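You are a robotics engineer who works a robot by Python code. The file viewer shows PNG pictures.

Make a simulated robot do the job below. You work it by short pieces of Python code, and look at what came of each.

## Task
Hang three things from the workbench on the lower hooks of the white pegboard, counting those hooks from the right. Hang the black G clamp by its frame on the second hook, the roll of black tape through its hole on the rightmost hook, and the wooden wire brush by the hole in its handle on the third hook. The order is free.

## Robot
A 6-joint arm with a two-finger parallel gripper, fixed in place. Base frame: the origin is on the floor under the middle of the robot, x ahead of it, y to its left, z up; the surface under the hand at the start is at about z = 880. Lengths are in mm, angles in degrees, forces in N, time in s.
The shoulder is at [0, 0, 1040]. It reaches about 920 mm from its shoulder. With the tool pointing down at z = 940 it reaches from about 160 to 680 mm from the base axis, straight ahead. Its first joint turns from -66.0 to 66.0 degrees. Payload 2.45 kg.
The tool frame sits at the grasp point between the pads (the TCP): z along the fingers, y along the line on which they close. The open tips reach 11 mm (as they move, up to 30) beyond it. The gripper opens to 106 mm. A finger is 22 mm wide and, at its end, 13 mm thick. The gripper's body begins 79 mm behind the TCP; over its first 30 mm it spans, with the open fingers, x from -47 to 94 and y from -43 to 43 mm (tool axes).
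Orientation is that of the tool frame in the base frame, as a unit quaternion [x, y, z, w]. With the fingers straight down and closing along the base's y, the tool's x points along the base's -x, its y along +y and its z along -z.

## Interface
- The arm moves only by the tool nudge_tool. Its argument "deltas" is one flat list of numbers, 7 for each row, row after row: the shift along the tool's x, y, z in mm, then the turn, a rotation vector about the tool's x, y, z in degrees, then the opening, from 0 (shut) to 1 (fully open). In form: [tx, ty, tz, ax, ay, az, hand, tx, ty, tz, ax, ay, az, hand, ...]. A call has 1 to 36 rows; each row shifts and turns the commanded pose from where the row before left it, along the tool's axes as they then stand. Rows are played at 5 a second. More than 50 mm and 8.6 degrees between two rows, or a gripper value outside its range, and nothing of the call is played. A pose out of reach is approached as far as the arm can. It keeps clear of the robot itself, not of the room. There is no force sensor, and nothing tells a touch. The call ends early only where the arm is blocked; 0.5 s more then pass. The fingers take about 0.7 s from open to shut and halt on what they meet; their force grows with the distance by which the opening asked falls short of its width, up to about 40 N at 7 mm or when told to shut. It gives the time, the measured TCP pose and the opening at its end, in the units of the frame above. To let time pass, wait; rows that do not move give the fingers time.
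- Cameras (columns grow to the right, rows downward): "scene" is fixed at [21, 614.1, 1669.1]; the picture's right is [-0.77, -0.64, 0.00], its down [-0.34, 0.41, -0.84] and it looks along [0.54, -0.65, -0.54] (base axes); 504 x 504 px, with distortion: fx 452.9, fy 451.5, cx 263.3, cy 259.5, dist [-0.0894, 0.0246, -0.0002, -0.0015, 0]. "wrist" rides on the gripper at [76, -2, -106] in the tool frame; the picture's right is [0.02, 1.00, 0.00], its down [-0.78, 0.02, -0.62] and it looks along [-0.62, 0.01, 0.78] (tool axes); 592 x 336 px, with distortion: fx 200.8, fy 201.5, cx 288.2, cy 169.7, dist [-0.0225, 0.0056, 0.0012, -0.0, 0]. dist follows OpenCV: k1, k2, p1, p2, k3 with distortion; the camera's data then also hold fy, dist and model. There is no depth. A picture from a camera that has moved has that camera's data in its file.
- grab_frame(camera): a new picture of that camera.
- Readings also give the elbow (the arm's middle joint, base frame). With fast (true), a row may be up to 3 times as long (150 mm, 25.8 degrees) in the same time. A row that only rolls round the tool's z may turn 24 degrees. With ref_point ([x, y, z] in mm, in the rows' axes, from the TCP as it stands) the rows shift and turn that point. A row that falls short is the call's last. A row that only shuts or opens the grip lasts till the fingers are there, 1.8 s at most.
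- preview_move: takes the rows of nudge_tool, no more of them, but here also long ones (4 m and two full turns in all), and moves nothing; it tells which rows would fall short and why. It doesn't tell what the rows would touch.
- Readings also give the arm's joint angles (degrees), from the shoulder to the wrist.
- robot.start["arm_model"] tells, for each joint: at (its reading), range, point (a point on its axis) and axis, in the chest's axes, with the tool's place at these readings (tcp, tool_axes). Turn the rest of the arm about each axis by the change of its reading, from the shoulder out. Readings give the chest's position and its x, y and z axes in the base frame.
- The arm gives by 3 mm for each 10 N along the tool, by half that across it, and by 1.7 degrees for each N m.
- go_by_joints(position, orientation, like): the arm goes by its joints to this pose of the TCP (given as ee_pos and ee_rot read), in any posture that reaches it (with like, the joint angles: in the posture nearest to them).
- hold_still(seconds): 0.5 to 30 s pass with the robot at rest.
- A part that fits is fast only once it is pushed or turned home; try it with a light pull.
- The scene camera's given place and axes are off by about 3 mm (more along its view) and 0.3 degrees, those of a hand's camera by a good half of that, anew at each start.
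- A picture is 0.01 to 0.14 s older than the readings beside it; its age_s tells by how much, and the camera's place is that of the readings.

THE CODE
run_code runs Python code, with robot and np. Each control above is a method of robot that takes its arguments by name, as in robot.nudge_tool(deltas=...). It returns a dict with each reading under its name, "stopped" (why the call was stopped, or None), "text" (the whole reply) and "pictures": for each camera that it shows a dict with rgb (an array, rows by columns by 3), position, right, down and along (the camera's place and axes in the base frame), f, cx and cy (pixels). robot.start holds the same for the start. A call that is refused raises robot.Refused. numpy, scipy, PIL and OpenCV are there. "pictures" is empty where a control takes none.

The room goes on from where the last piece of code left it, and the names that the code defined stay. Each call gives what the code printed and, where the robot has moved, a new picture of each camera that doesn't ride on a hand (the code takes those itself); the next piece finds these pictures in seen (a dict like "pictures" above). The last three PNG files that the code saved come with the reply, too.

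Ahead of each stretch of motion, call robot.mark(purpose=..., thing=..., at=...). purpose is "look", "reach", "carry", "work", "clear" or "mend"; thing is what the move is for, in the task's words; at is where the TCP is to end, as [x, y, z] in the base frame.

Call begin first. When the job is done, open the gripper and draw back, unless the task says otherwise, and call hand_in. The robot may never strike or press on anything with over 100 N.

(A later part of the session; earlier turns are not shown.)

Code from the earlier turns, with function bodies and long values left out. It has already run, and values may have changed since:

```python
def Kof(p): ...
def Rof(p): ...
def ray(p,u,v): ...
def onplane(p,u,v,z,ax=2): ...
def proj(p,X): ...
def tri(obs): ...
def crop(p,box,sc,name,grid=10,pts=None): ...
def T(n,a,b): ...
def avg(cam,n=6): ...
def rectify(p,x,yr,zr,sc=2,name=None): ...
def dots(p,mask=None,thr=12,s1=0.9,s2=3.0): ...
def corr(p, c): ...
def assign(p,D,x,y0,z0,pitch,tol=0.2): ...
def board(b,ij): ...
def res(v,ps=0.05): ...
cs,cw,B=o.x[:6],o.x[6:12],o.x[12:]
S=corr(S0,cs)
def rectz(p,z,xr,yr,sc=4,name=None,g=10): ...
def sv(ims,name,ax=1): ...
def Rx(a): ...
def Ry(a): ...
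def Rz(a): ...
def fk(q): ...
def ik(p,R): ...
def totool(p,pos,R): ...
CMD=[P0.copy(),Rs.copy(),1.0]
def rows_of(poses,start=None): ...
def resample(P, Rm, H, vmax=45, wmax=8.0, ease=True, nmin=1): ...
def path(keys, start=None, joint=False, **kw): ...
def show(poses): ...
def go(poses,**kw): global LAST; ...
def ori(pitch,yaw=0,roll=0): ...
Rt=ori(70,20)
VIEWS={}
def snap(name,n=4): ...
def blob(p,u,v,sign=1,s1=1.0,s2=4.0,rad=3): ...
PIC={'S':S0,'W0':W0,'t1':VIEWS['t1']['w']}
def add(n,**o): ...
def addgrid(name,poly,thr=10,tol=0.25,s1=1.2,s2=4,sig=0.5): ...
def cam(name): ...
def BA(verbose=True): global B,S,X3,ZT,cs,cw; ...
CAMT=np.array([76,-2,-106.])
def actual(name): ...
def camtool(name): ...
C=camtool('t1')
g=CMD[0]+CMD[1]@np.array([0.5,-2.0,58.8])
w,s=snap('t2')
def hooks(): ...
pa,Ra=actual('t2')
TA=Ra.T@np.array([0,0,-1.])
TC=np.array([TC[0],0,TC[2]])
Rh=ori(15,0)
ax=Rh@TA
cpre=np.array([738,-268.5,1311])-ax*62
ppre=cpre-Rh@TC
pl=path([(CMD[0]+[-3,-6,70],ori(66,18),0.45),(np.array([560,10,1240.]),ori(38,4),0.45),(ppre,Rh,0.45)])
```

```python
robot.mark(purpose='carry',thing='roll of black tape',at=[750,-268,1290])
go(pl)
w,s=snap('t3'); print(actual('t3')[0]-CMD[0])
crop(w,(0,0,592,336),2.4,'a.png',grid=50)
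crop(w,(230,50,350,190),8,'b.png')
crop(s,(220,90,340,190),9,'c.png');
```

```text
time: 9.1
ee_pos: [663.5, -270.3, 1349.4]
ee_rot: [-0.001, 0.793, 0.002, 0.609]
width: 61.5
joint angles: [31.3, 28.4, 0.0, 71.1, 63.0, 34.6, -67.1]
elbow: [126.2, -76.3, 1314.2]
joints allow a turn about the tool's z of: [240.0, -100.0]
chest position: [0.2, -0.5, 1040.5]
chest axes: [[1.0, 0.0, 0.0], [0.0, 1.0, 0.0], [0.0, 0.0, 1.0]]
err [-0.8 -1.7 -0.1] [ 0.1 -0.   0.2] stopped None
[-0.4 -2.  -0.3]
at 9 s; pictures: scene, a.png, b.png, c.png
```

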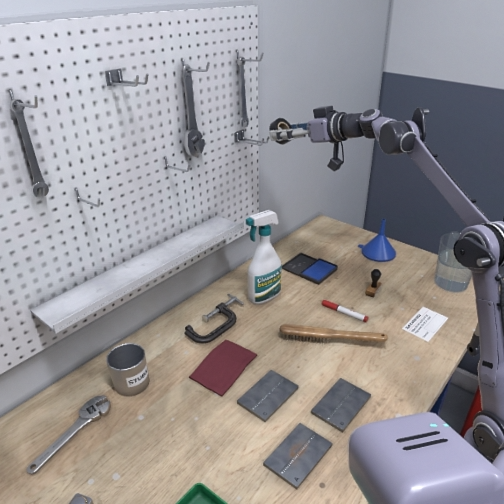

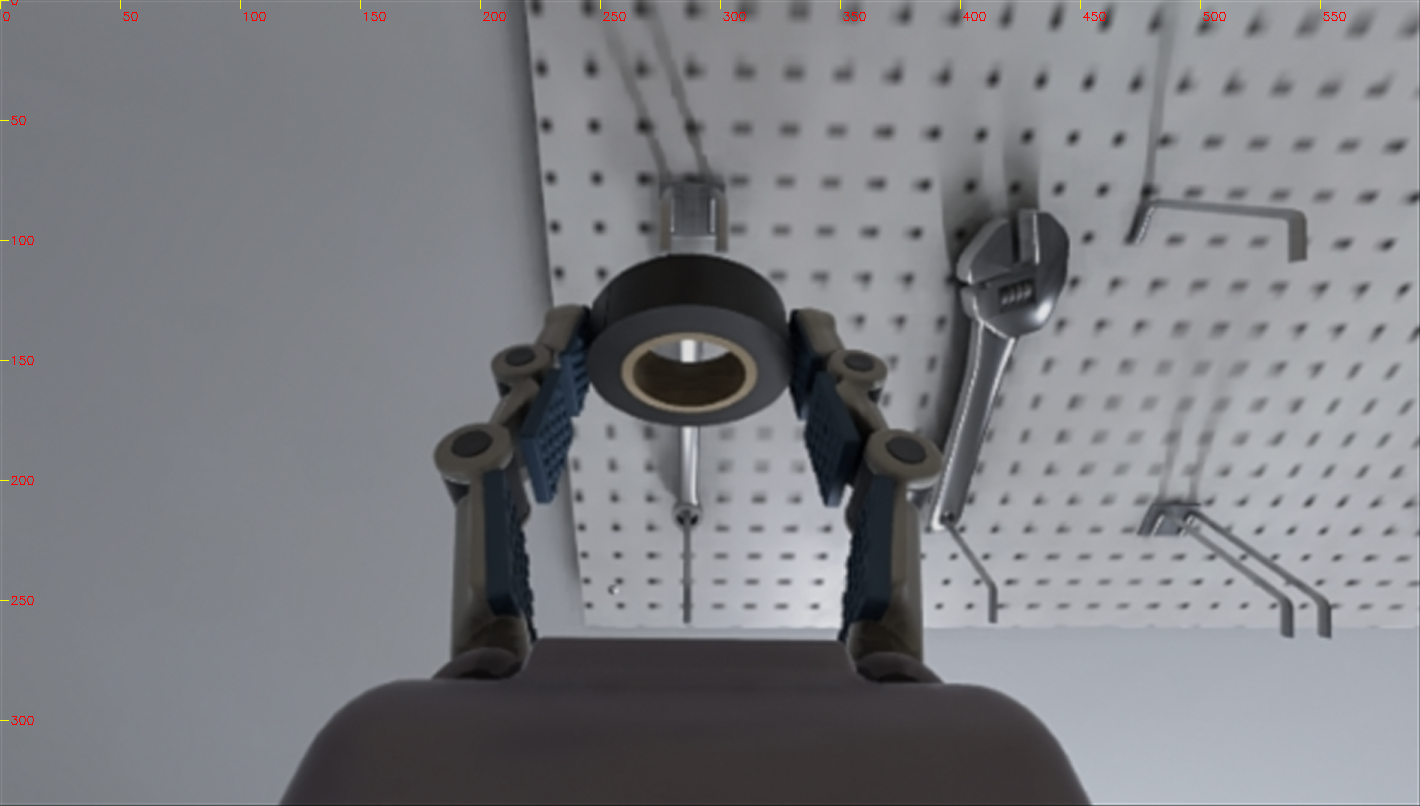

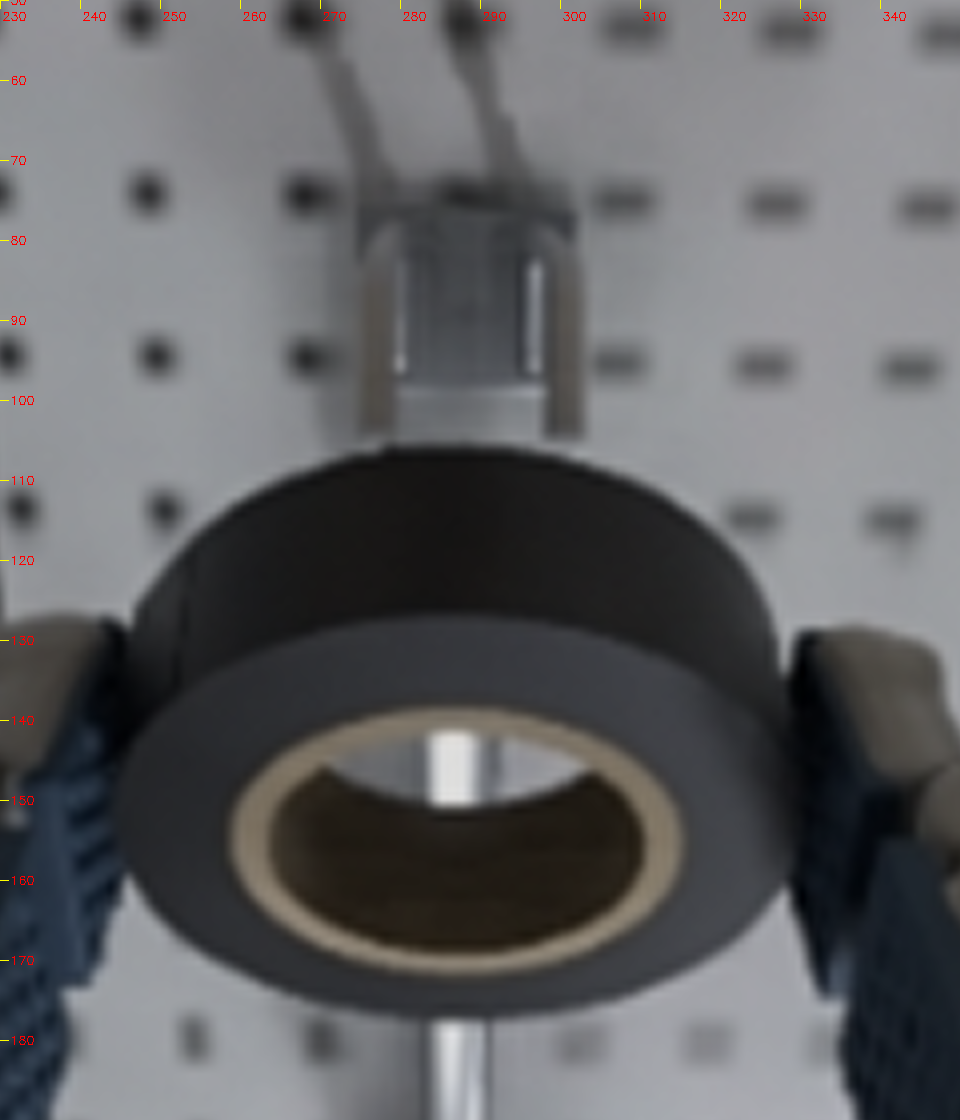

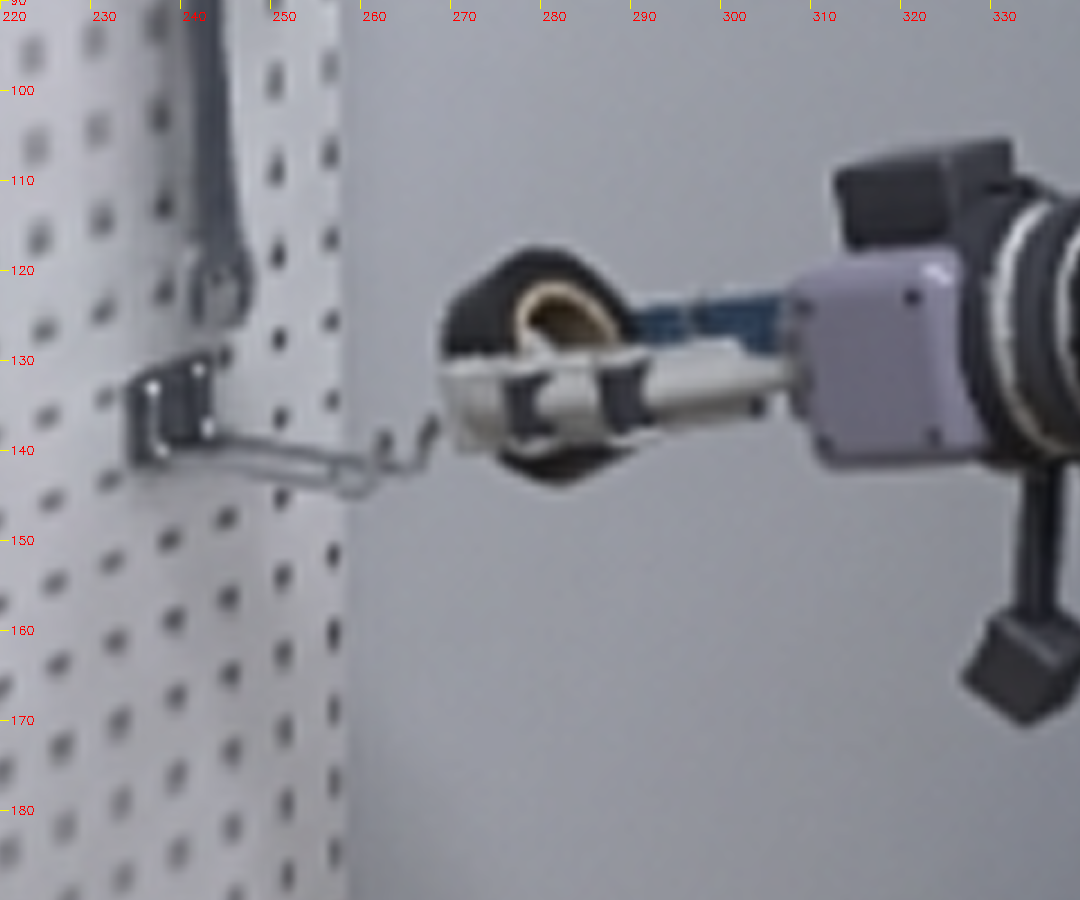

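```python
PIC['t3']=w
addgrid('t3',[[(222,10),(560,20),(560,70),(450,70),(450,84),(305,84),(305,68),(222,80)],[(305,88),(395,88),(395,140),(345,128),(305,102)],[(450,112),(570,112),(570,200),(430,200)],[(240,200),(278,200),(278,258),(243,258)],[(295,185),(340,185),(345,258),(295,258)]],thr=8,tol=0.2,s1=1.5,s2=5,sig=0.7)
add('h1Ltip',S=(262.7,138.0),t3=(300.4,104.4)); add('h1Rtip',S=(268.3,136.3),t3=(277.2,104.2))
BA()
crop(w,(460,70,560,125),12,'a.png',pts=proj(cam('t3'),[[821,-14.6,1297],[752.8,-14.6,1300.6],[744.2,-14.6,1317.3]]))
C=camtool('t3')
def circ(c,a,r,n=60):
    a=a/np.linalg.norm(a); e1=np.cross(a,[0,1,0.]);e1/=np.linalg.norm(e1);e2=np.cross(a,e1);t=np.linspace(0,2*np.pi,n)
    return c+r*(np.outer(np.cos(t),e1)+np.outer(np.sin(t),e2))
TC2=TC+[0,-0.7,0]
pts=np.concatenate([proj(C,circ(TC2+TA*d,TA,r)) for d,r in((-9.5,17),(9.5,17),(-9.5,30.5),(9.5,30.5))])
crop(w,(230,90,350,190),8,'b.png',pts=pts);
```

```text
t3 154 138 [-2.5  0.6]
cs [0.96, -2.71, 1.19, 0.07, 0.31, 0.18] cw [0.22, 0.68, -2.24, 0.13, -0.18, 0.12] B [827.22, -16.27, 1317.4, 25.41, 0.02] table 880.1 rms 0.48 {'W0': array([ 0. , -0.4,  0.1]), 't1': array([ 0.2, -0.1, -0.2]), 't3': array([-0.3,  0.6, -0.1])}
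spotA [453.2 259.1 880.1] {'S': [0.1, -0.1], 'W0': [-0.5, -0.5], 't1': [0.1, 0.1]}
spotB [523.4 223.  880.1] {'S': [-0.0, -0.3], 't1': [0.1, -0.1]}
spotC [559.6 256.6 880.1] {'S': [-0.2, -0.2], 'W0': [0.2, -0.1], 't1': [-0.1, -0.1]}
spotD [614.9 297.  880.1] {'S': [-0.0, -0.1], 'W0': [0.1, -0.1], 't1': [-0.0, -0.0]}
brushhole [ 321.8 -221.3  920.3] {'S': [-0.1, -0.1], 'W0': [-0.0, -0.1]}
pad1 [639.9   6.2 882.9] {'S': [0.0, 0.0], 'W0': [0.0, 0.1]}
pad2 [542.   -1.1 884.2] {'S': [0.2, 0.2], 'W0': [0.0, 0.4]}
clampT [ 726.3 -125.4  895. ] {'S': [0.0, 0.0], 'W0': [-0.0, 0.0]}
tape [504.8 275.7 899.6] {'S': [-0.0, -0.1], 'W0': [0.4, 0.3], 't1': [-0.0, -0.1]}
h1Ltip [ 735.  -259.3 1320.3] {'S': [-0.1, 0.3], 't3': [-0.0, 0.1]}
h1Rtip [ 733.9 -280.9 1320.3] {'S': [-0.0, 0.1], 't3': [-0.0, 0.0]}
at 9 s; pictures: a.png, b.png
```

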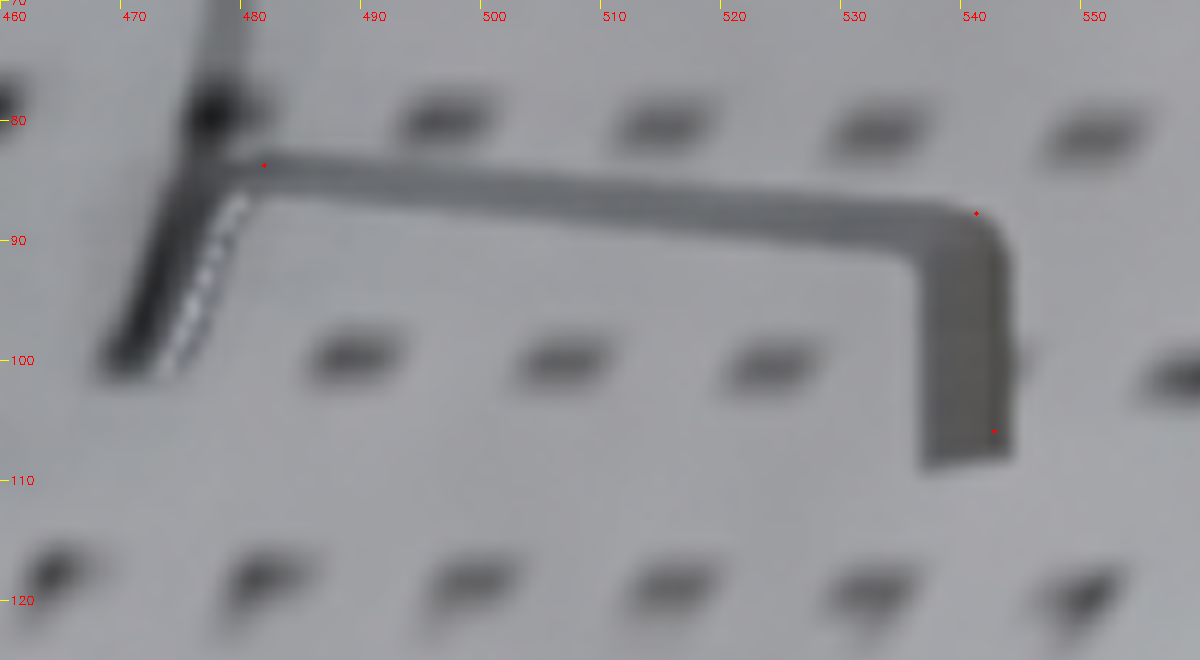

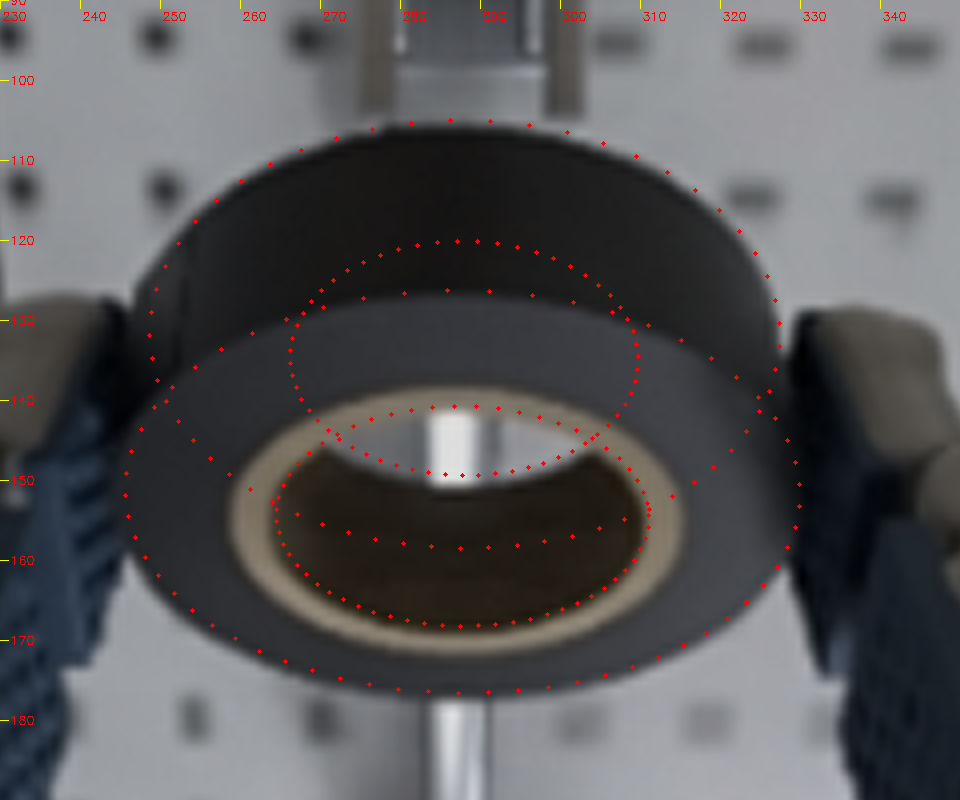

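```python
add('h2tip',S=(189,164.0),t3=(540.5,108.6))
c3=cam('t3')
print('h2',[onplane(c3,*p,B[1],1) for p in [(478,84.3),(510,86.8),(540,89.3),(540.4,108.6)]]); hooks()
print('h1 bend',onplane(c3,300.4,82,743,0))
print('bottle top',[onplane(S,*p,691,0) for p in [(249,217),(270,210.5),(278,222)]])
def wire(pts,n=200):
    pts=np.array(pts,float); u=np.r_[0,np.cumsum(np.linalg.norm(np.diff(pts,axis=0),axis=1))]; t=np.linspace(0,u[-1],n)
    return np.stack([np.interp(t,u,pts[:,k]) for k in range(3)],1)
Y1=-270.1
H1=wire([[734.5,Y1,1320.3],[743.3,Y1,1302.3],[822,Y1,1300]],400)
def slab(Wi,c,th,half):
    a=np.array([np.cos(np.radians(th)),0,-np.sin(np.radians(th))]); n=np.array([np.sin(np.radians(th)),0,np.cos(np.radians(th))])
    m=np.abs((Wi-c)@a)<=half; d=(Wi[m]-c)@n
    return (d.min(),d.max()) if len(d) else None
TC=np.array([-3.3,-1.0,22.0])
way=[(708,1334,35),(724,1322.5,36),(733,1316,36),(739,1310.5,35),(745,1306,30),(751,1303,23),(759,1301,17),(768,1298,13),(774,1295,12),(776,1294,12)]
for x,z,th in way: print(x,z,th,slab(H1,np.array([x,Y1,z]),th,9.5+1))
```

```text
h2 [array([ 824.9,  -16.3, 1297.7]), array([ 782.1,  -16.3, 1300.1]), array([ 751.9,  -16.3, 1302. ]), array([ 743.8,  -16.3, 1319.9])]
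h3 [array([ 822.2,  212.3, 1300.5]), array([ 752.7,  212.3, 1302.3]), array([ 744.2,  212.3, 1319.9])]
h2 [array([ 820.8,  -16.3, 1298.6]), array([ 752.6,  -16.3, 1302.1]), array([ 744.1,  -16.3, 1318.8])]
h1L [array([ 819.4, -259.3, 1299.1]), array([ 743.6, -259.3, 1301. ]), array([ 734.6, -259.3, 1319.8])]
h1R [array([ 821. , -281.3, 1300.2]), array([ 740.6, -281.3, 1303.3]), array([ 734.4, -281.3, 1319.3])]
h1 bend [ 743.  -259.5 1300.9]
bottle top [array([ 691. , -151.5, 1153.3]), array([ 691. , -236.1, 1139.2]), array([ 691. , -272.1, 1090.2])]
708 1334 35 None
724 1322.5 36 (np.float64(4.043877235044541), np.float64(4.391907761446046))
733 1316 36 (np.float64(-1.9040985209750068), np.float64(4.360450954250947))
739 1310.5 35 (np.float64(-4.242428425555099), np.float64(5.446596070452375))
745 1306 30 (np.float64(-4.0471778604169915), np.float64(3.263653394163265))
751 1303 23 (np.float64(-3.6475288821877445), np.float64(3.104340090587944))
759 1301 17 (np.float64(-1.9690820157519917), np.float64(3.7231770252815104))
768 1298 13 (np.float64(1.55336098340311), np.float64(5.734273010315198))
774 1295 12 (np.float64(4.6206206997210355), np.float64(8.392221000032857))
776 1294 12 (np.float64(5.582290832970064), np.float64(9.353891133281886))
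at 9 s; pictures: none, as the robot has not moved
```

```python
OFF=np.array([0,-0.5,-0.5])
def tp(x,z,th,h=0.45):
    R=ori(th-20,0); return (np.array([x,Y1,z])-R@TC-OFF,R,h)
pl=[tp(696,1341,35),tp(711,1331.5,35.5),tp(721,1324.7,36),tp(724,1322.5,36)]
go(pl)
w,s=snap('t4'); pa,Ra=actual('t4'); print(pa-CMD[0],'tape centre',pa+Ra@TC)
c=corr(w,cw)
crop(w,(230,90,350,190),8,'b.png',pts=proj(c,[X3['h1Ltip'],X3['h1Rtip']]));
crop(s,(220,90,340,190),9,'c.png');
```

```text
time: 10.2
ee_pos: [702.2, -269.0, 1324.2]
ee_rot: [0.002, 0.798, -0.001, 0.603]
width: 61.5
joint angles: [28.9, 35.7, 0.0, 71.1, 59.2, 32.4, -63.2]
elbow: [161.3, -87.4, 1295.9]
joints allow a turn about the tool's z of: [230.0, -110.0]
chest position: [0.2, -0.5, 1040.5]
chest axes: [[1.0, 0.0, 0.0], [0.0, 1.0, 0.0], [0.0, 0.0, 1.0]]
err [ 0.3 -0.4 -1.7] [ 0.  -0.2 -0.3] stopped None
[ 0.7  0.5 -1.7] tape centre [ 724.7 -269.2 1321.4]
at 10 s; pictures: scene, b.png, c.png
```

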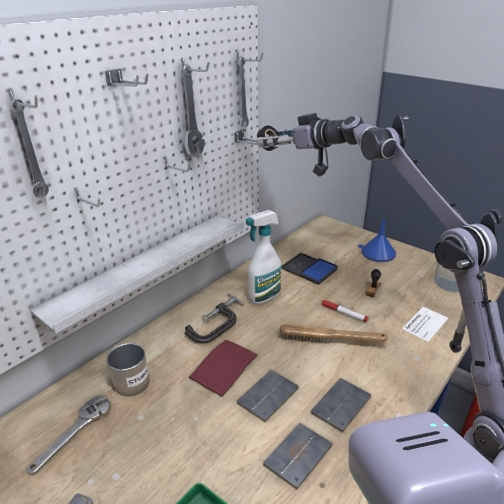

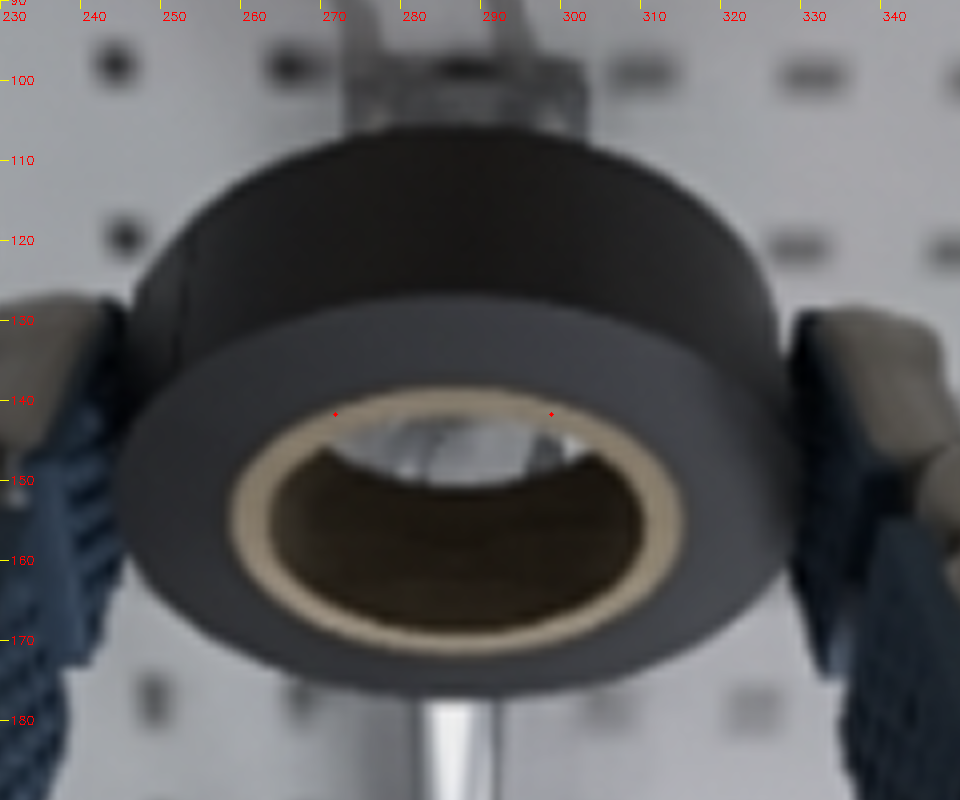

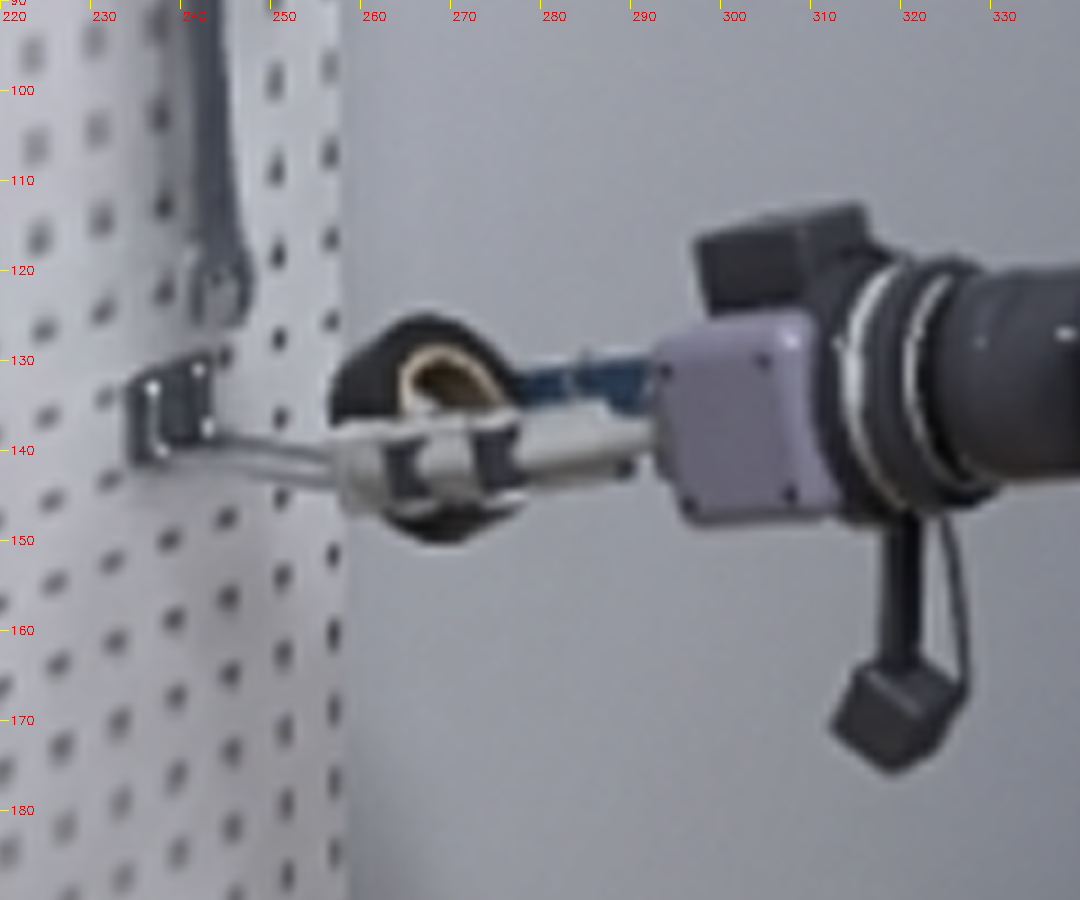

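```python
OFF=np.array([0.5,0.4,-1.3])
pl=[tp(*a) for a in [(729,1319,36),(734,1315.5,36),(739.5,1310.5,35),(745,1306,30),(751,1303,23.5),(759,1301,17),(768,1298,13),(774,1296.3,12),(776,1295.7,12)]]
print(robot.preview_move(deltas=rows_of(pl).ravel().tolist())['text'])
go(pl)
w,s=snap('t5'); pa,Ra=actual('t5'); print(pa-CMD[0],'tape centre',pa+Ra@TC)
c=corr(w,cw)
crop(w,(220,90,360,230),7,'b.png',pts=proj(c,[X3['h1Ltip'],X3['h1Rtip']]));
crop(s,(220,100,340,230),8,'c.png');
```

```text
every row is in reach
time: 12.3
ee_pos: [754.7, -269.2, 1291.4]
ee_rot: [-0.001, 0.657, 0.0, 0.754]
width: 61.5
joint angles: [26.9, 41.8, 0.0, 92.7, 106.9, 28.1, -105.0]
elbow: [186.7, -96.3, 1273.3]
joints allow a turn about the tool's z of: [270.0, -60.0]
chest position: [0.2, -0.5, 1040.5]
chest axes: [[1.0, 0.0, 0.0], [0.0, 1.0, 0.0], [0.0, 0.0, 1.0]]
err [0.5 0.3 0.7] [-0.1  0.1  0.1] stopped None
[ 0.8  0.6 -0.6] tape centre [ 776.3 -269.9 1296.3]
at 12 s; pictures: scene, b.png, c.png
```

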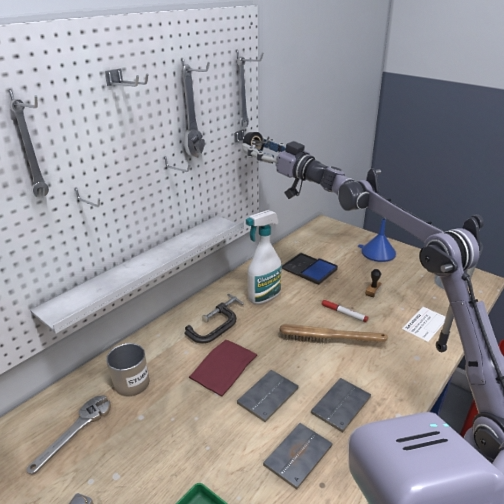

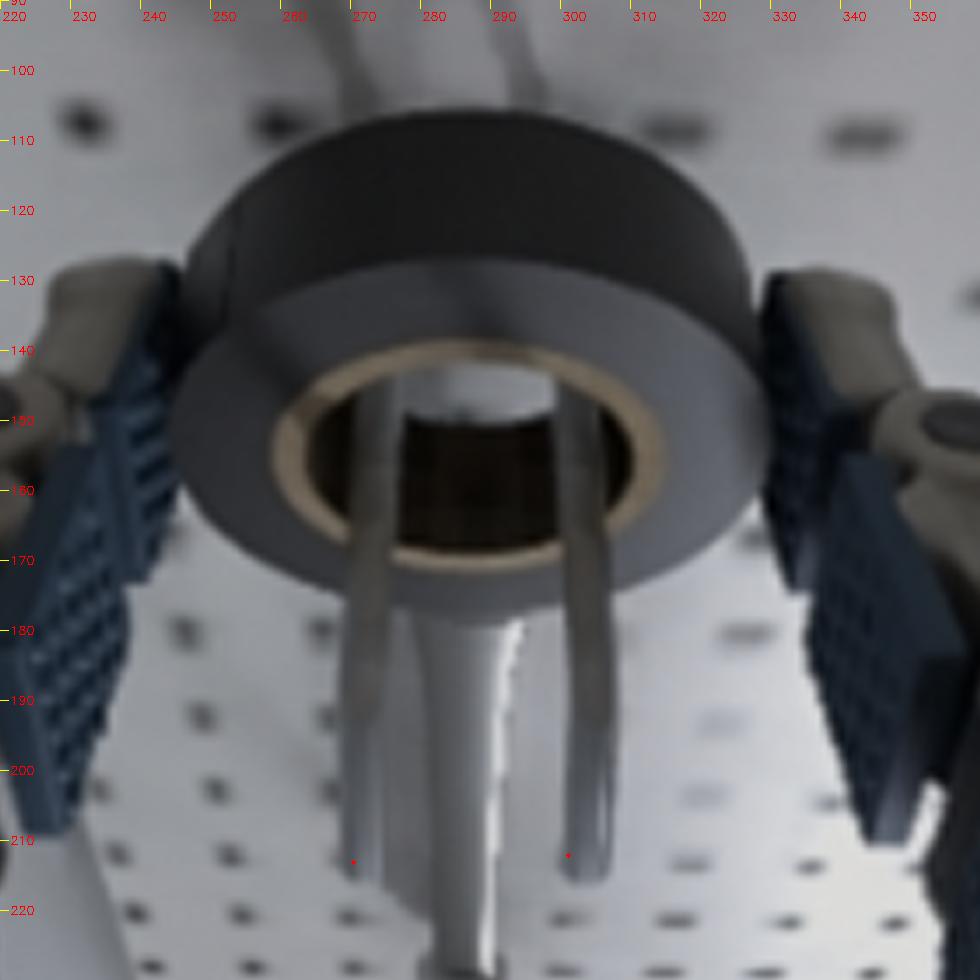

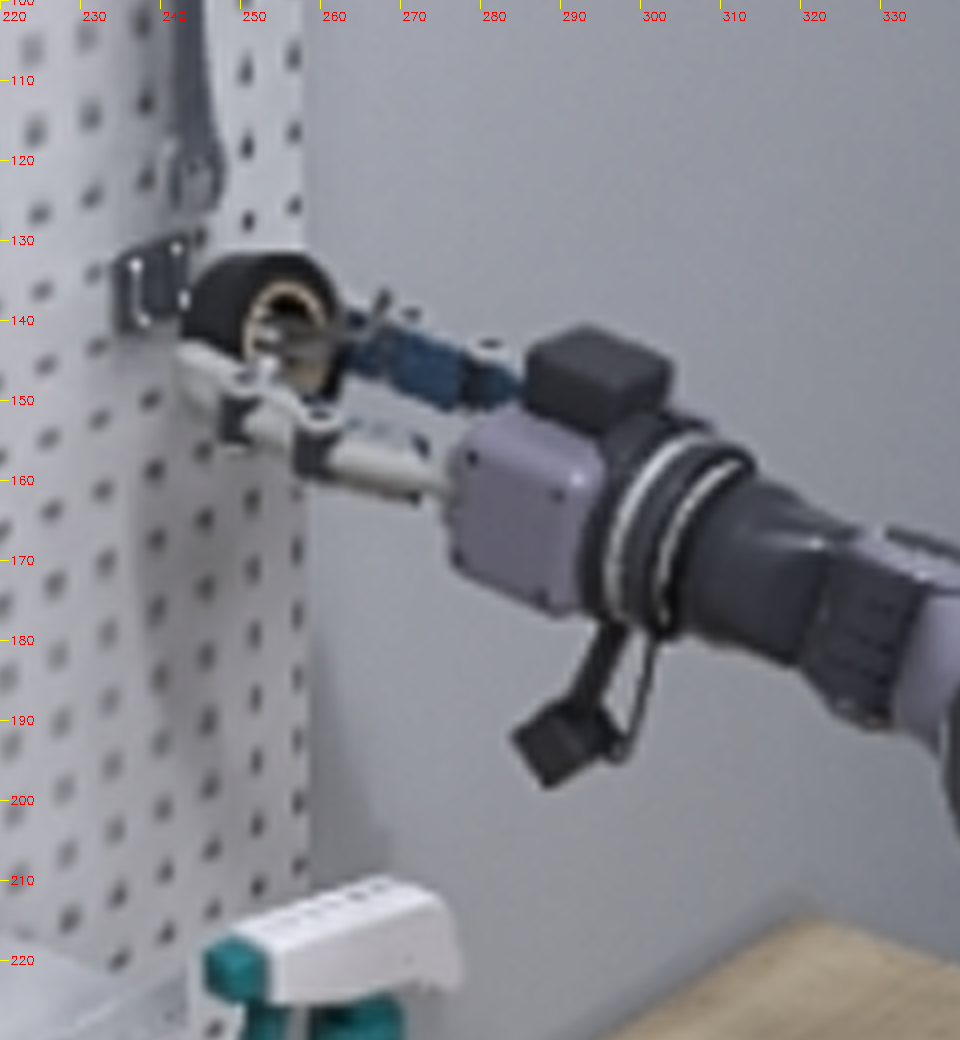

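```python
robot.mark(purpose='clear',thing='roll of black tape',at=[680,-270,1291])
p,R,h=CMD
pl=[(p.copy(),R,0.66),(p.copy(),R,0.8),(p+[-12,0,0],R,0.8),(p+[-40,0,0],ori(-6),0.8),(p+[-75,0,0],ori(-2),0.8)]
go(pl)
w,s=snap('t6')
crop(w,(180,40,400,230),5,'b.png');
crop(s,(220,100,340,190),9,'c.png');
sv([rectz(q,892,(780,640),(75,-145),5) for q in (S,cam('W0'))],'a.png',0)
```

```text
time: 14.4
ee_pos: [678.8, -268.9, 1287.3]
ee_rot: [-0.001, 0.695, 0.0, 0.719]
width: 84.4
joint angles: [30.7, 27.2, 0.0, 97.4, 93.8, 30.8, -93.4]
elbow: [120.5, -74.9, 1317.9]
joints allow a turn about the tool's z of: [260.0, -80.0]
chest position: [0.2, -0.5, 1040.5]
chest axes: [[1.0, 0.0, 0.0], [0.0, 1.0, 0.0], [0.0, 0.0, 1.0]]
err [-0.4  0.6 -3.4] [-0.1  0.1  0.1] stopped None
at 14 s; pictures: scene, b.png, c.png, a.png
```

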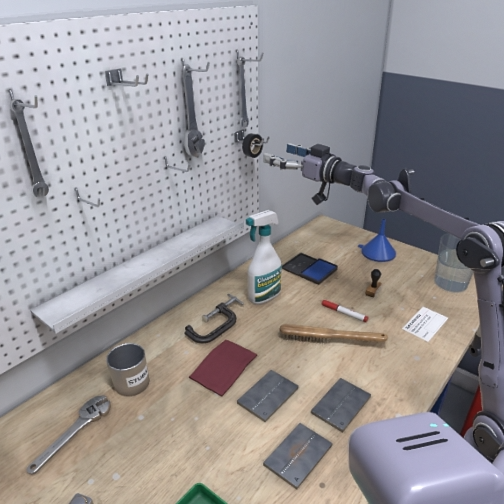

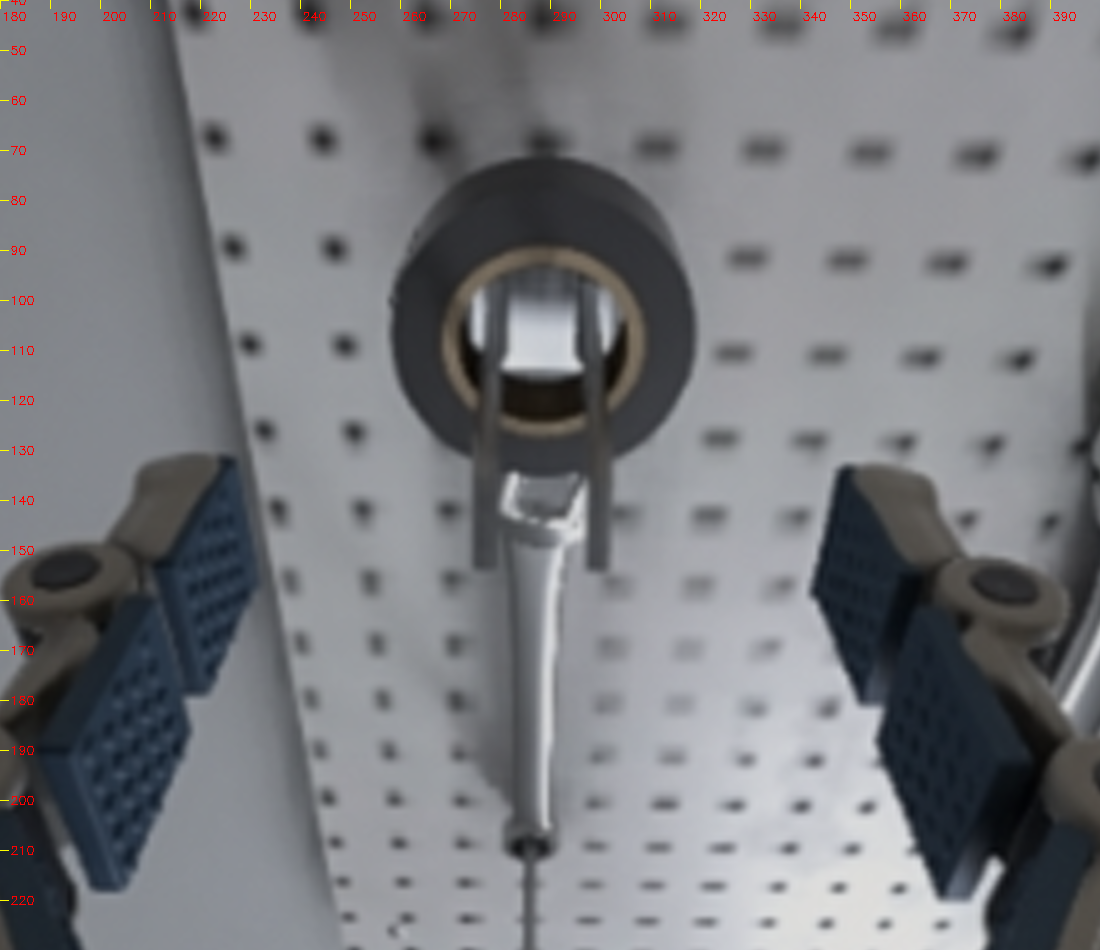

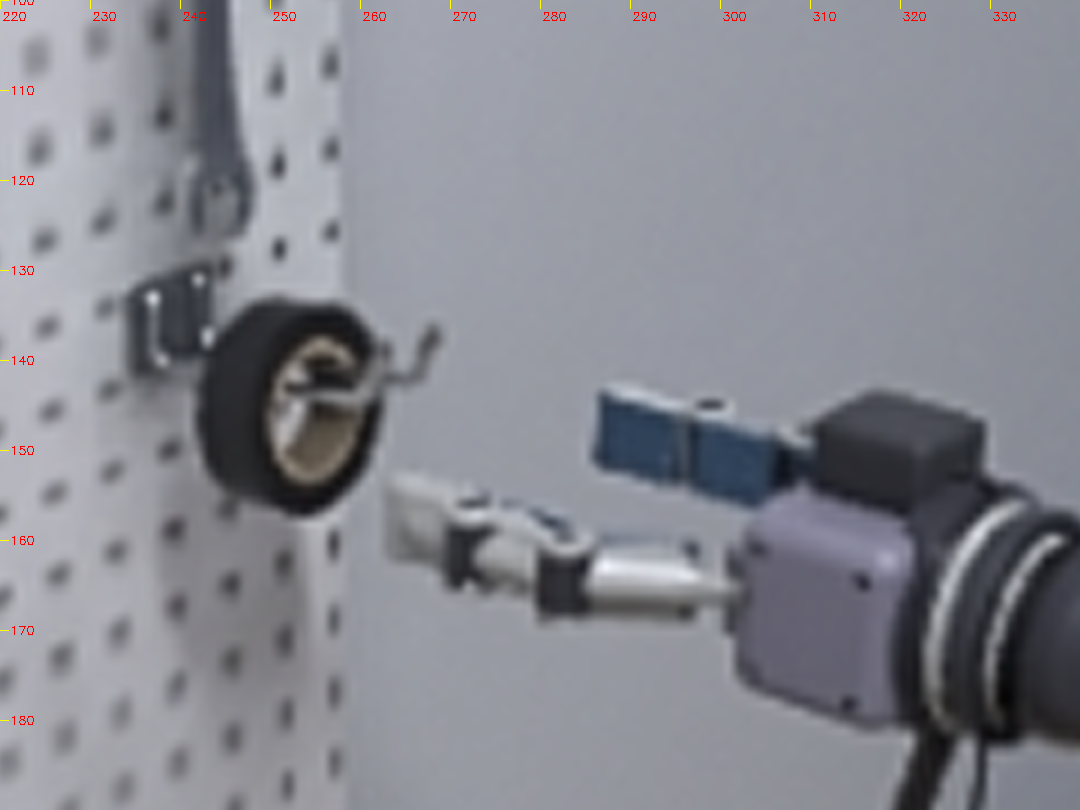

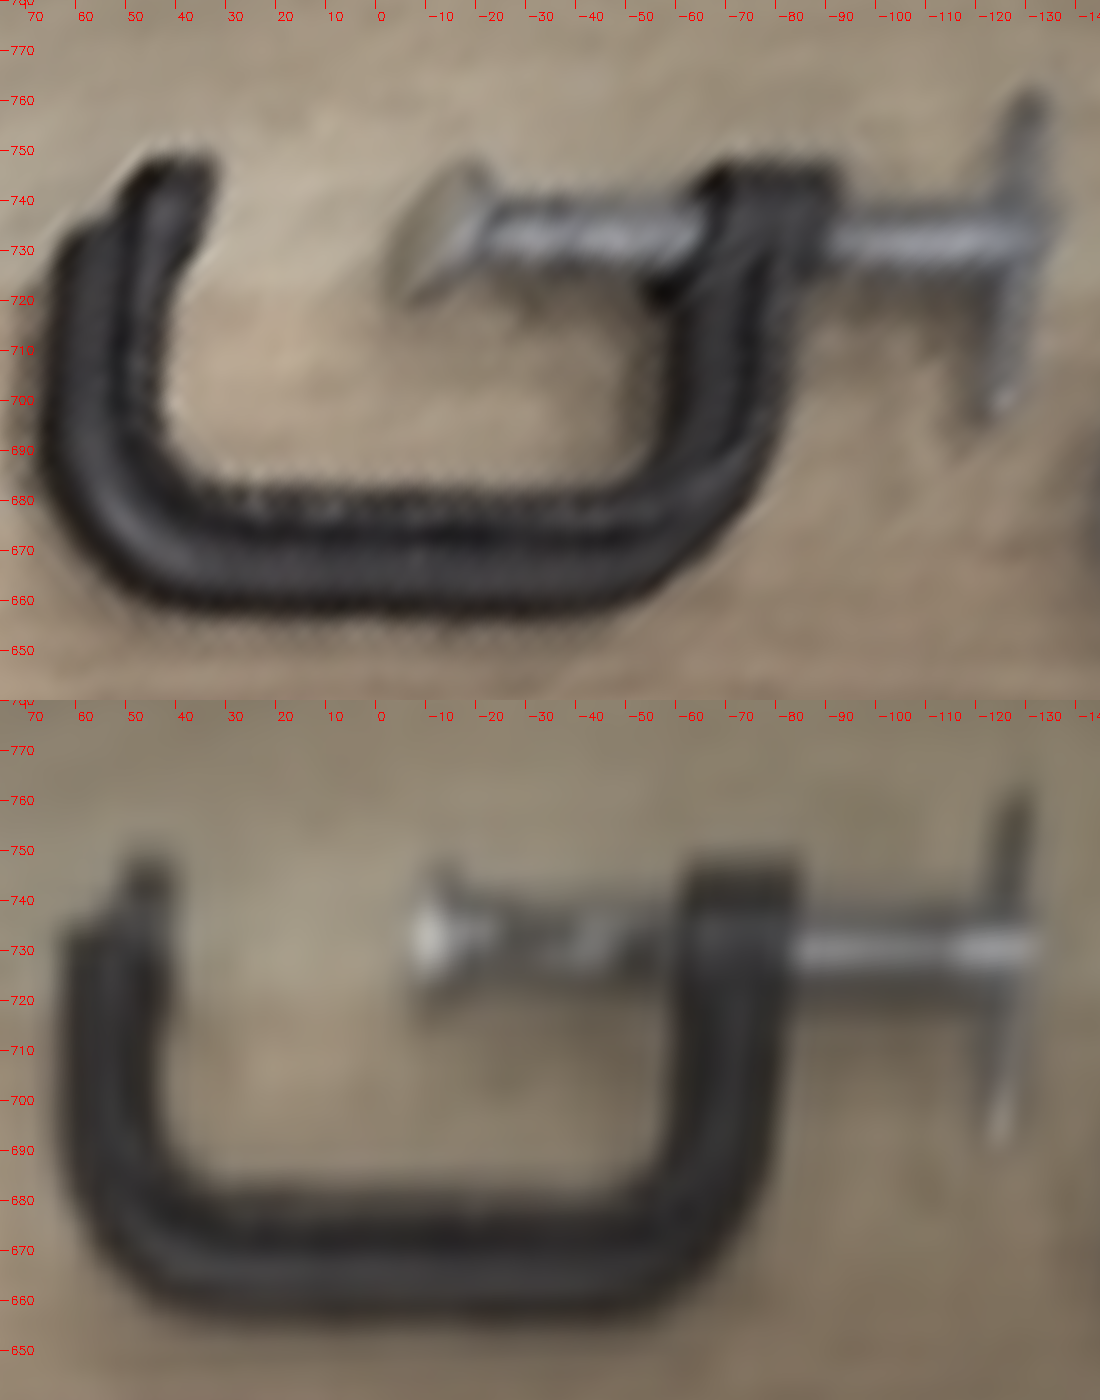

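```python
def boxpts(lo,hi,n=4):
    g=[np.linspace(a,b,n) for a,b in zip(lo,hi)]; return np.array(np.meshgrid(*g)).reshape(3,-1).T
def handpts(h):
    w=h*106/2; tip=11+np.sqrt(45**2-(w+8.6-25)**2)-26.2
    P=[boxpts([-47,-45,-135],[35,45,-79]),boxpts([60,-17,-135],[100,13,-95],3),boxpts([-35,-35,-260],[35,35,-135])]
    for sg in(1,-1): P+= [boxpts([-11,sg*w,tip-25],[11,sg*(w+13),tip],3),boxpts([-13,sg*w,tip-75],[13,sg*(w+18),tip-25],3)]
    return np.concatenate(P)
OBS={'board':([827,-350,1000],[900,560,1620]),'shelf':([733,-175,1088],[827,370,1118]),'bottle':([660,-245,880],[722,-150,1060]),'bottletop':([672,-245,1060],[710,-140,1155]),
 'cup':([650,190,880],[740,280,985]),'h1':([732,-302,1260],[827,-238,1324]),'h2':([741,-19,1296],[827,-13,1323]),'h3':([741,209,1296],[827,215,1323]),
 'uphooks':([732,-300,1495],[827,500,1525]),'wrench':([795,-125,1300],[827,-70,1500]),'wrenchL':([805,270,1325],[827,310,1500]),'table':([150,-700,800],[830,900,880])}
def clear(poses,extra=None,skip=()):
    best={}
    for i,(p,R,h) in enumerate(poses):
        P=handpts(h)
        if extra is not None: P=np.concatenate([P,extra])
        P=P@R.T+p
        for n,(lo,hi) in OBS.items():
            if n in skip: continue
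            d=np.linalg.norm(np.maximum(np.maximum(np.array(lo)-P,P-np.array(hi)),0),axis=1).min()
            if n not in best or d<best[n][0]: best[n]=(round(float(d)),i)
    print({k:v for k,v in best.items() if v[0]<70})
Rc=ori(90,0,90)
pl=path([(np.array([615,-205,1275.]),ori(20,-4,10),0.7),(np.array([590,-75,1170.]),ori(58,-3,52),0.55),(np.array([640,-14,1020.]),ori(85,0,85),0.45),(np.array([667,-8,958.]),Rc,0.43)]);show(pl);clear(pl)
```

```text
[ 666.7 -259.4 1289.4] z [1.0, -0.01, -0.02] h0.78 [ 30.1  23.3  96.5  87.3  29.3 -86.1] 482
[ 642.6 -239.3 1285.5] z [0.99, -0.04, -0.14] h0.75 [ 28.8  16.9  94.4  72.5  27.6 -69.7] 468
[ 623.5 -219.7 1280. ] z [0.97, -0.06, -0.25] h0.72 [ 27.   12.4  91.5  56.7  27.6 -52.1] 463
[ 613.6 -200.7 1273.4] z [0.93, -0.07, -0.36] h0.70 [ 24.5  10.2  88.5  41.6  28.8 -34.3] 465
[ 607.7 -181.7 1264.8] z [0.89, -0.09, -0.44] h0.67 [ 21.5   9.   86.8  28.4  30.1 -16.2] 467
[ 602.6 -162.6 1253.7] z [0.85, -0.11, -0.52] h0.65 [18.5  8.5 85.6 17.8 33.1 -0.3] 470
[ 598.3 -143.8 1240.6] z [0.8, -0.11, -0.6] h0.63 [15.8  8.8 84.7 10.3 37.3 12.8] 473
[ 594.9 -125.4 1225.6] z [0.74, -0.11, -0.67] h0.61 [13.3  9.8 84.3  5.7 42.1 23.3] 478
[ 592.3 -108.  1209.1] z [0.67, -0.09, -0.73] h0.59 [11.2 11.4 84.3  3.3 47.2 31.9] 483
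[ 590.7  -91.7 1191.3] z [0.61, -0.07, -0.79] h0.57 [ 9.6 13.5 84.8  2.6 52.4 39. ] 488
[ 590.   -76.8 1172.5] z [0.54, -0.03, -0.84] h0.55 [ 8.4 16.  85.5  3.1 57.5 45.1] 493
[ 592.1  -62.9 1151.6] z [0.46, -0.04, -0.89] h0.53 [ 6.2 19.2 86.7  0.6 62.4 53.7] 499
[ 598.7  -49.1 1126.7] z [0.38, -0.05, -0.92] h0.51 [ 4.2 23.8 88.1 -1.1 67.4 61.8] 508
[ 608.8  -36.3 1098.5] z [0.3, -0.04, -0.95] h0.50 [ 2.7 29.6 89.6 -1.8 72.6 69. ] 520
[ 621.1  -25.2 1067.7] z [0.21, -0.03, -0.98] h0.48 [ 1.7 36.4 90.6 -1.5 77.7 75.4] 534
[ 634.1  -16.7 1035.2] z [0.13, -0.01, -0.99] h0.46 [ 1.3 44.2 90.9 -0.5 82.8 81.3] 551
[648.8 -11.2 998.6] z [0.05, -0.0, -1.0] h0.44 [ 0.9 52.7 91.   0.  86.9 85.9] 567
[660.9  -8.8 971.5] z [0.02, -0.0, -1.0] h0.43 [ 0.7 59.4 90.3 -0.  89.  88.3] 578
[667.  -8. 958.] z [0.0, -0.0, -1.0] h0.43 [ 0.6 63.4 89.3 -0.  90.  89.4] 585
19 rows 39.832930551618674 7.5525260087855015
every row is in reach
{'shelf': (21, 18), 'h1': (44, 0), 'table': (49, 18)}
at 14 s; pictures: scene
```

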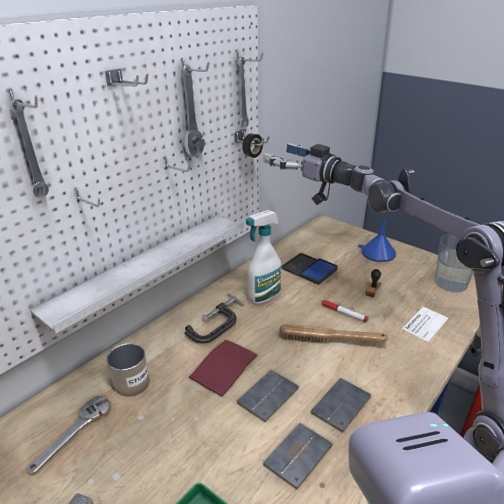

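```python
robot.mark(purpose='reach',thing='black G clamp',at=[668,-8,912])
go(pl)
w,s=snap('c1'); pa,Ra=actual('c1'); print(pa-CMD[0])
crop(w,(0,0,592,336),2.4,'a.png',grid=50)
rectz(corr(w,cw),893,(780,640),(75,-145),6,'b.png');
```

```text
time: 18.6
ee_pos: [668.8, -7.5, 957.7]
ee_rot: [0.708, 0.706, 0.002, -0.001]
width: 45.7
joint angles: [0.8, 64.4, 0.0, 88.4, 0.2, 89.9, 89.4]
elbow: [279.1, -3.8, 1178.7]
joints allow a turn about the tool's z of: [80.0, -260.0]
chest position: [0.2, -0.5, 1040.5]
chest axes: [[1.0, 0.0, 0.0], [0.0, 1.0, 0.0], [0.0, 0.0, 1.0]]
err [ 1.8  0.5 -0.3] [ 0.2 -0.1 -0.2] stopped None
[ 2.4  0.  -0.4]
at 19 s; pictures: scene, a.png, b.png
```

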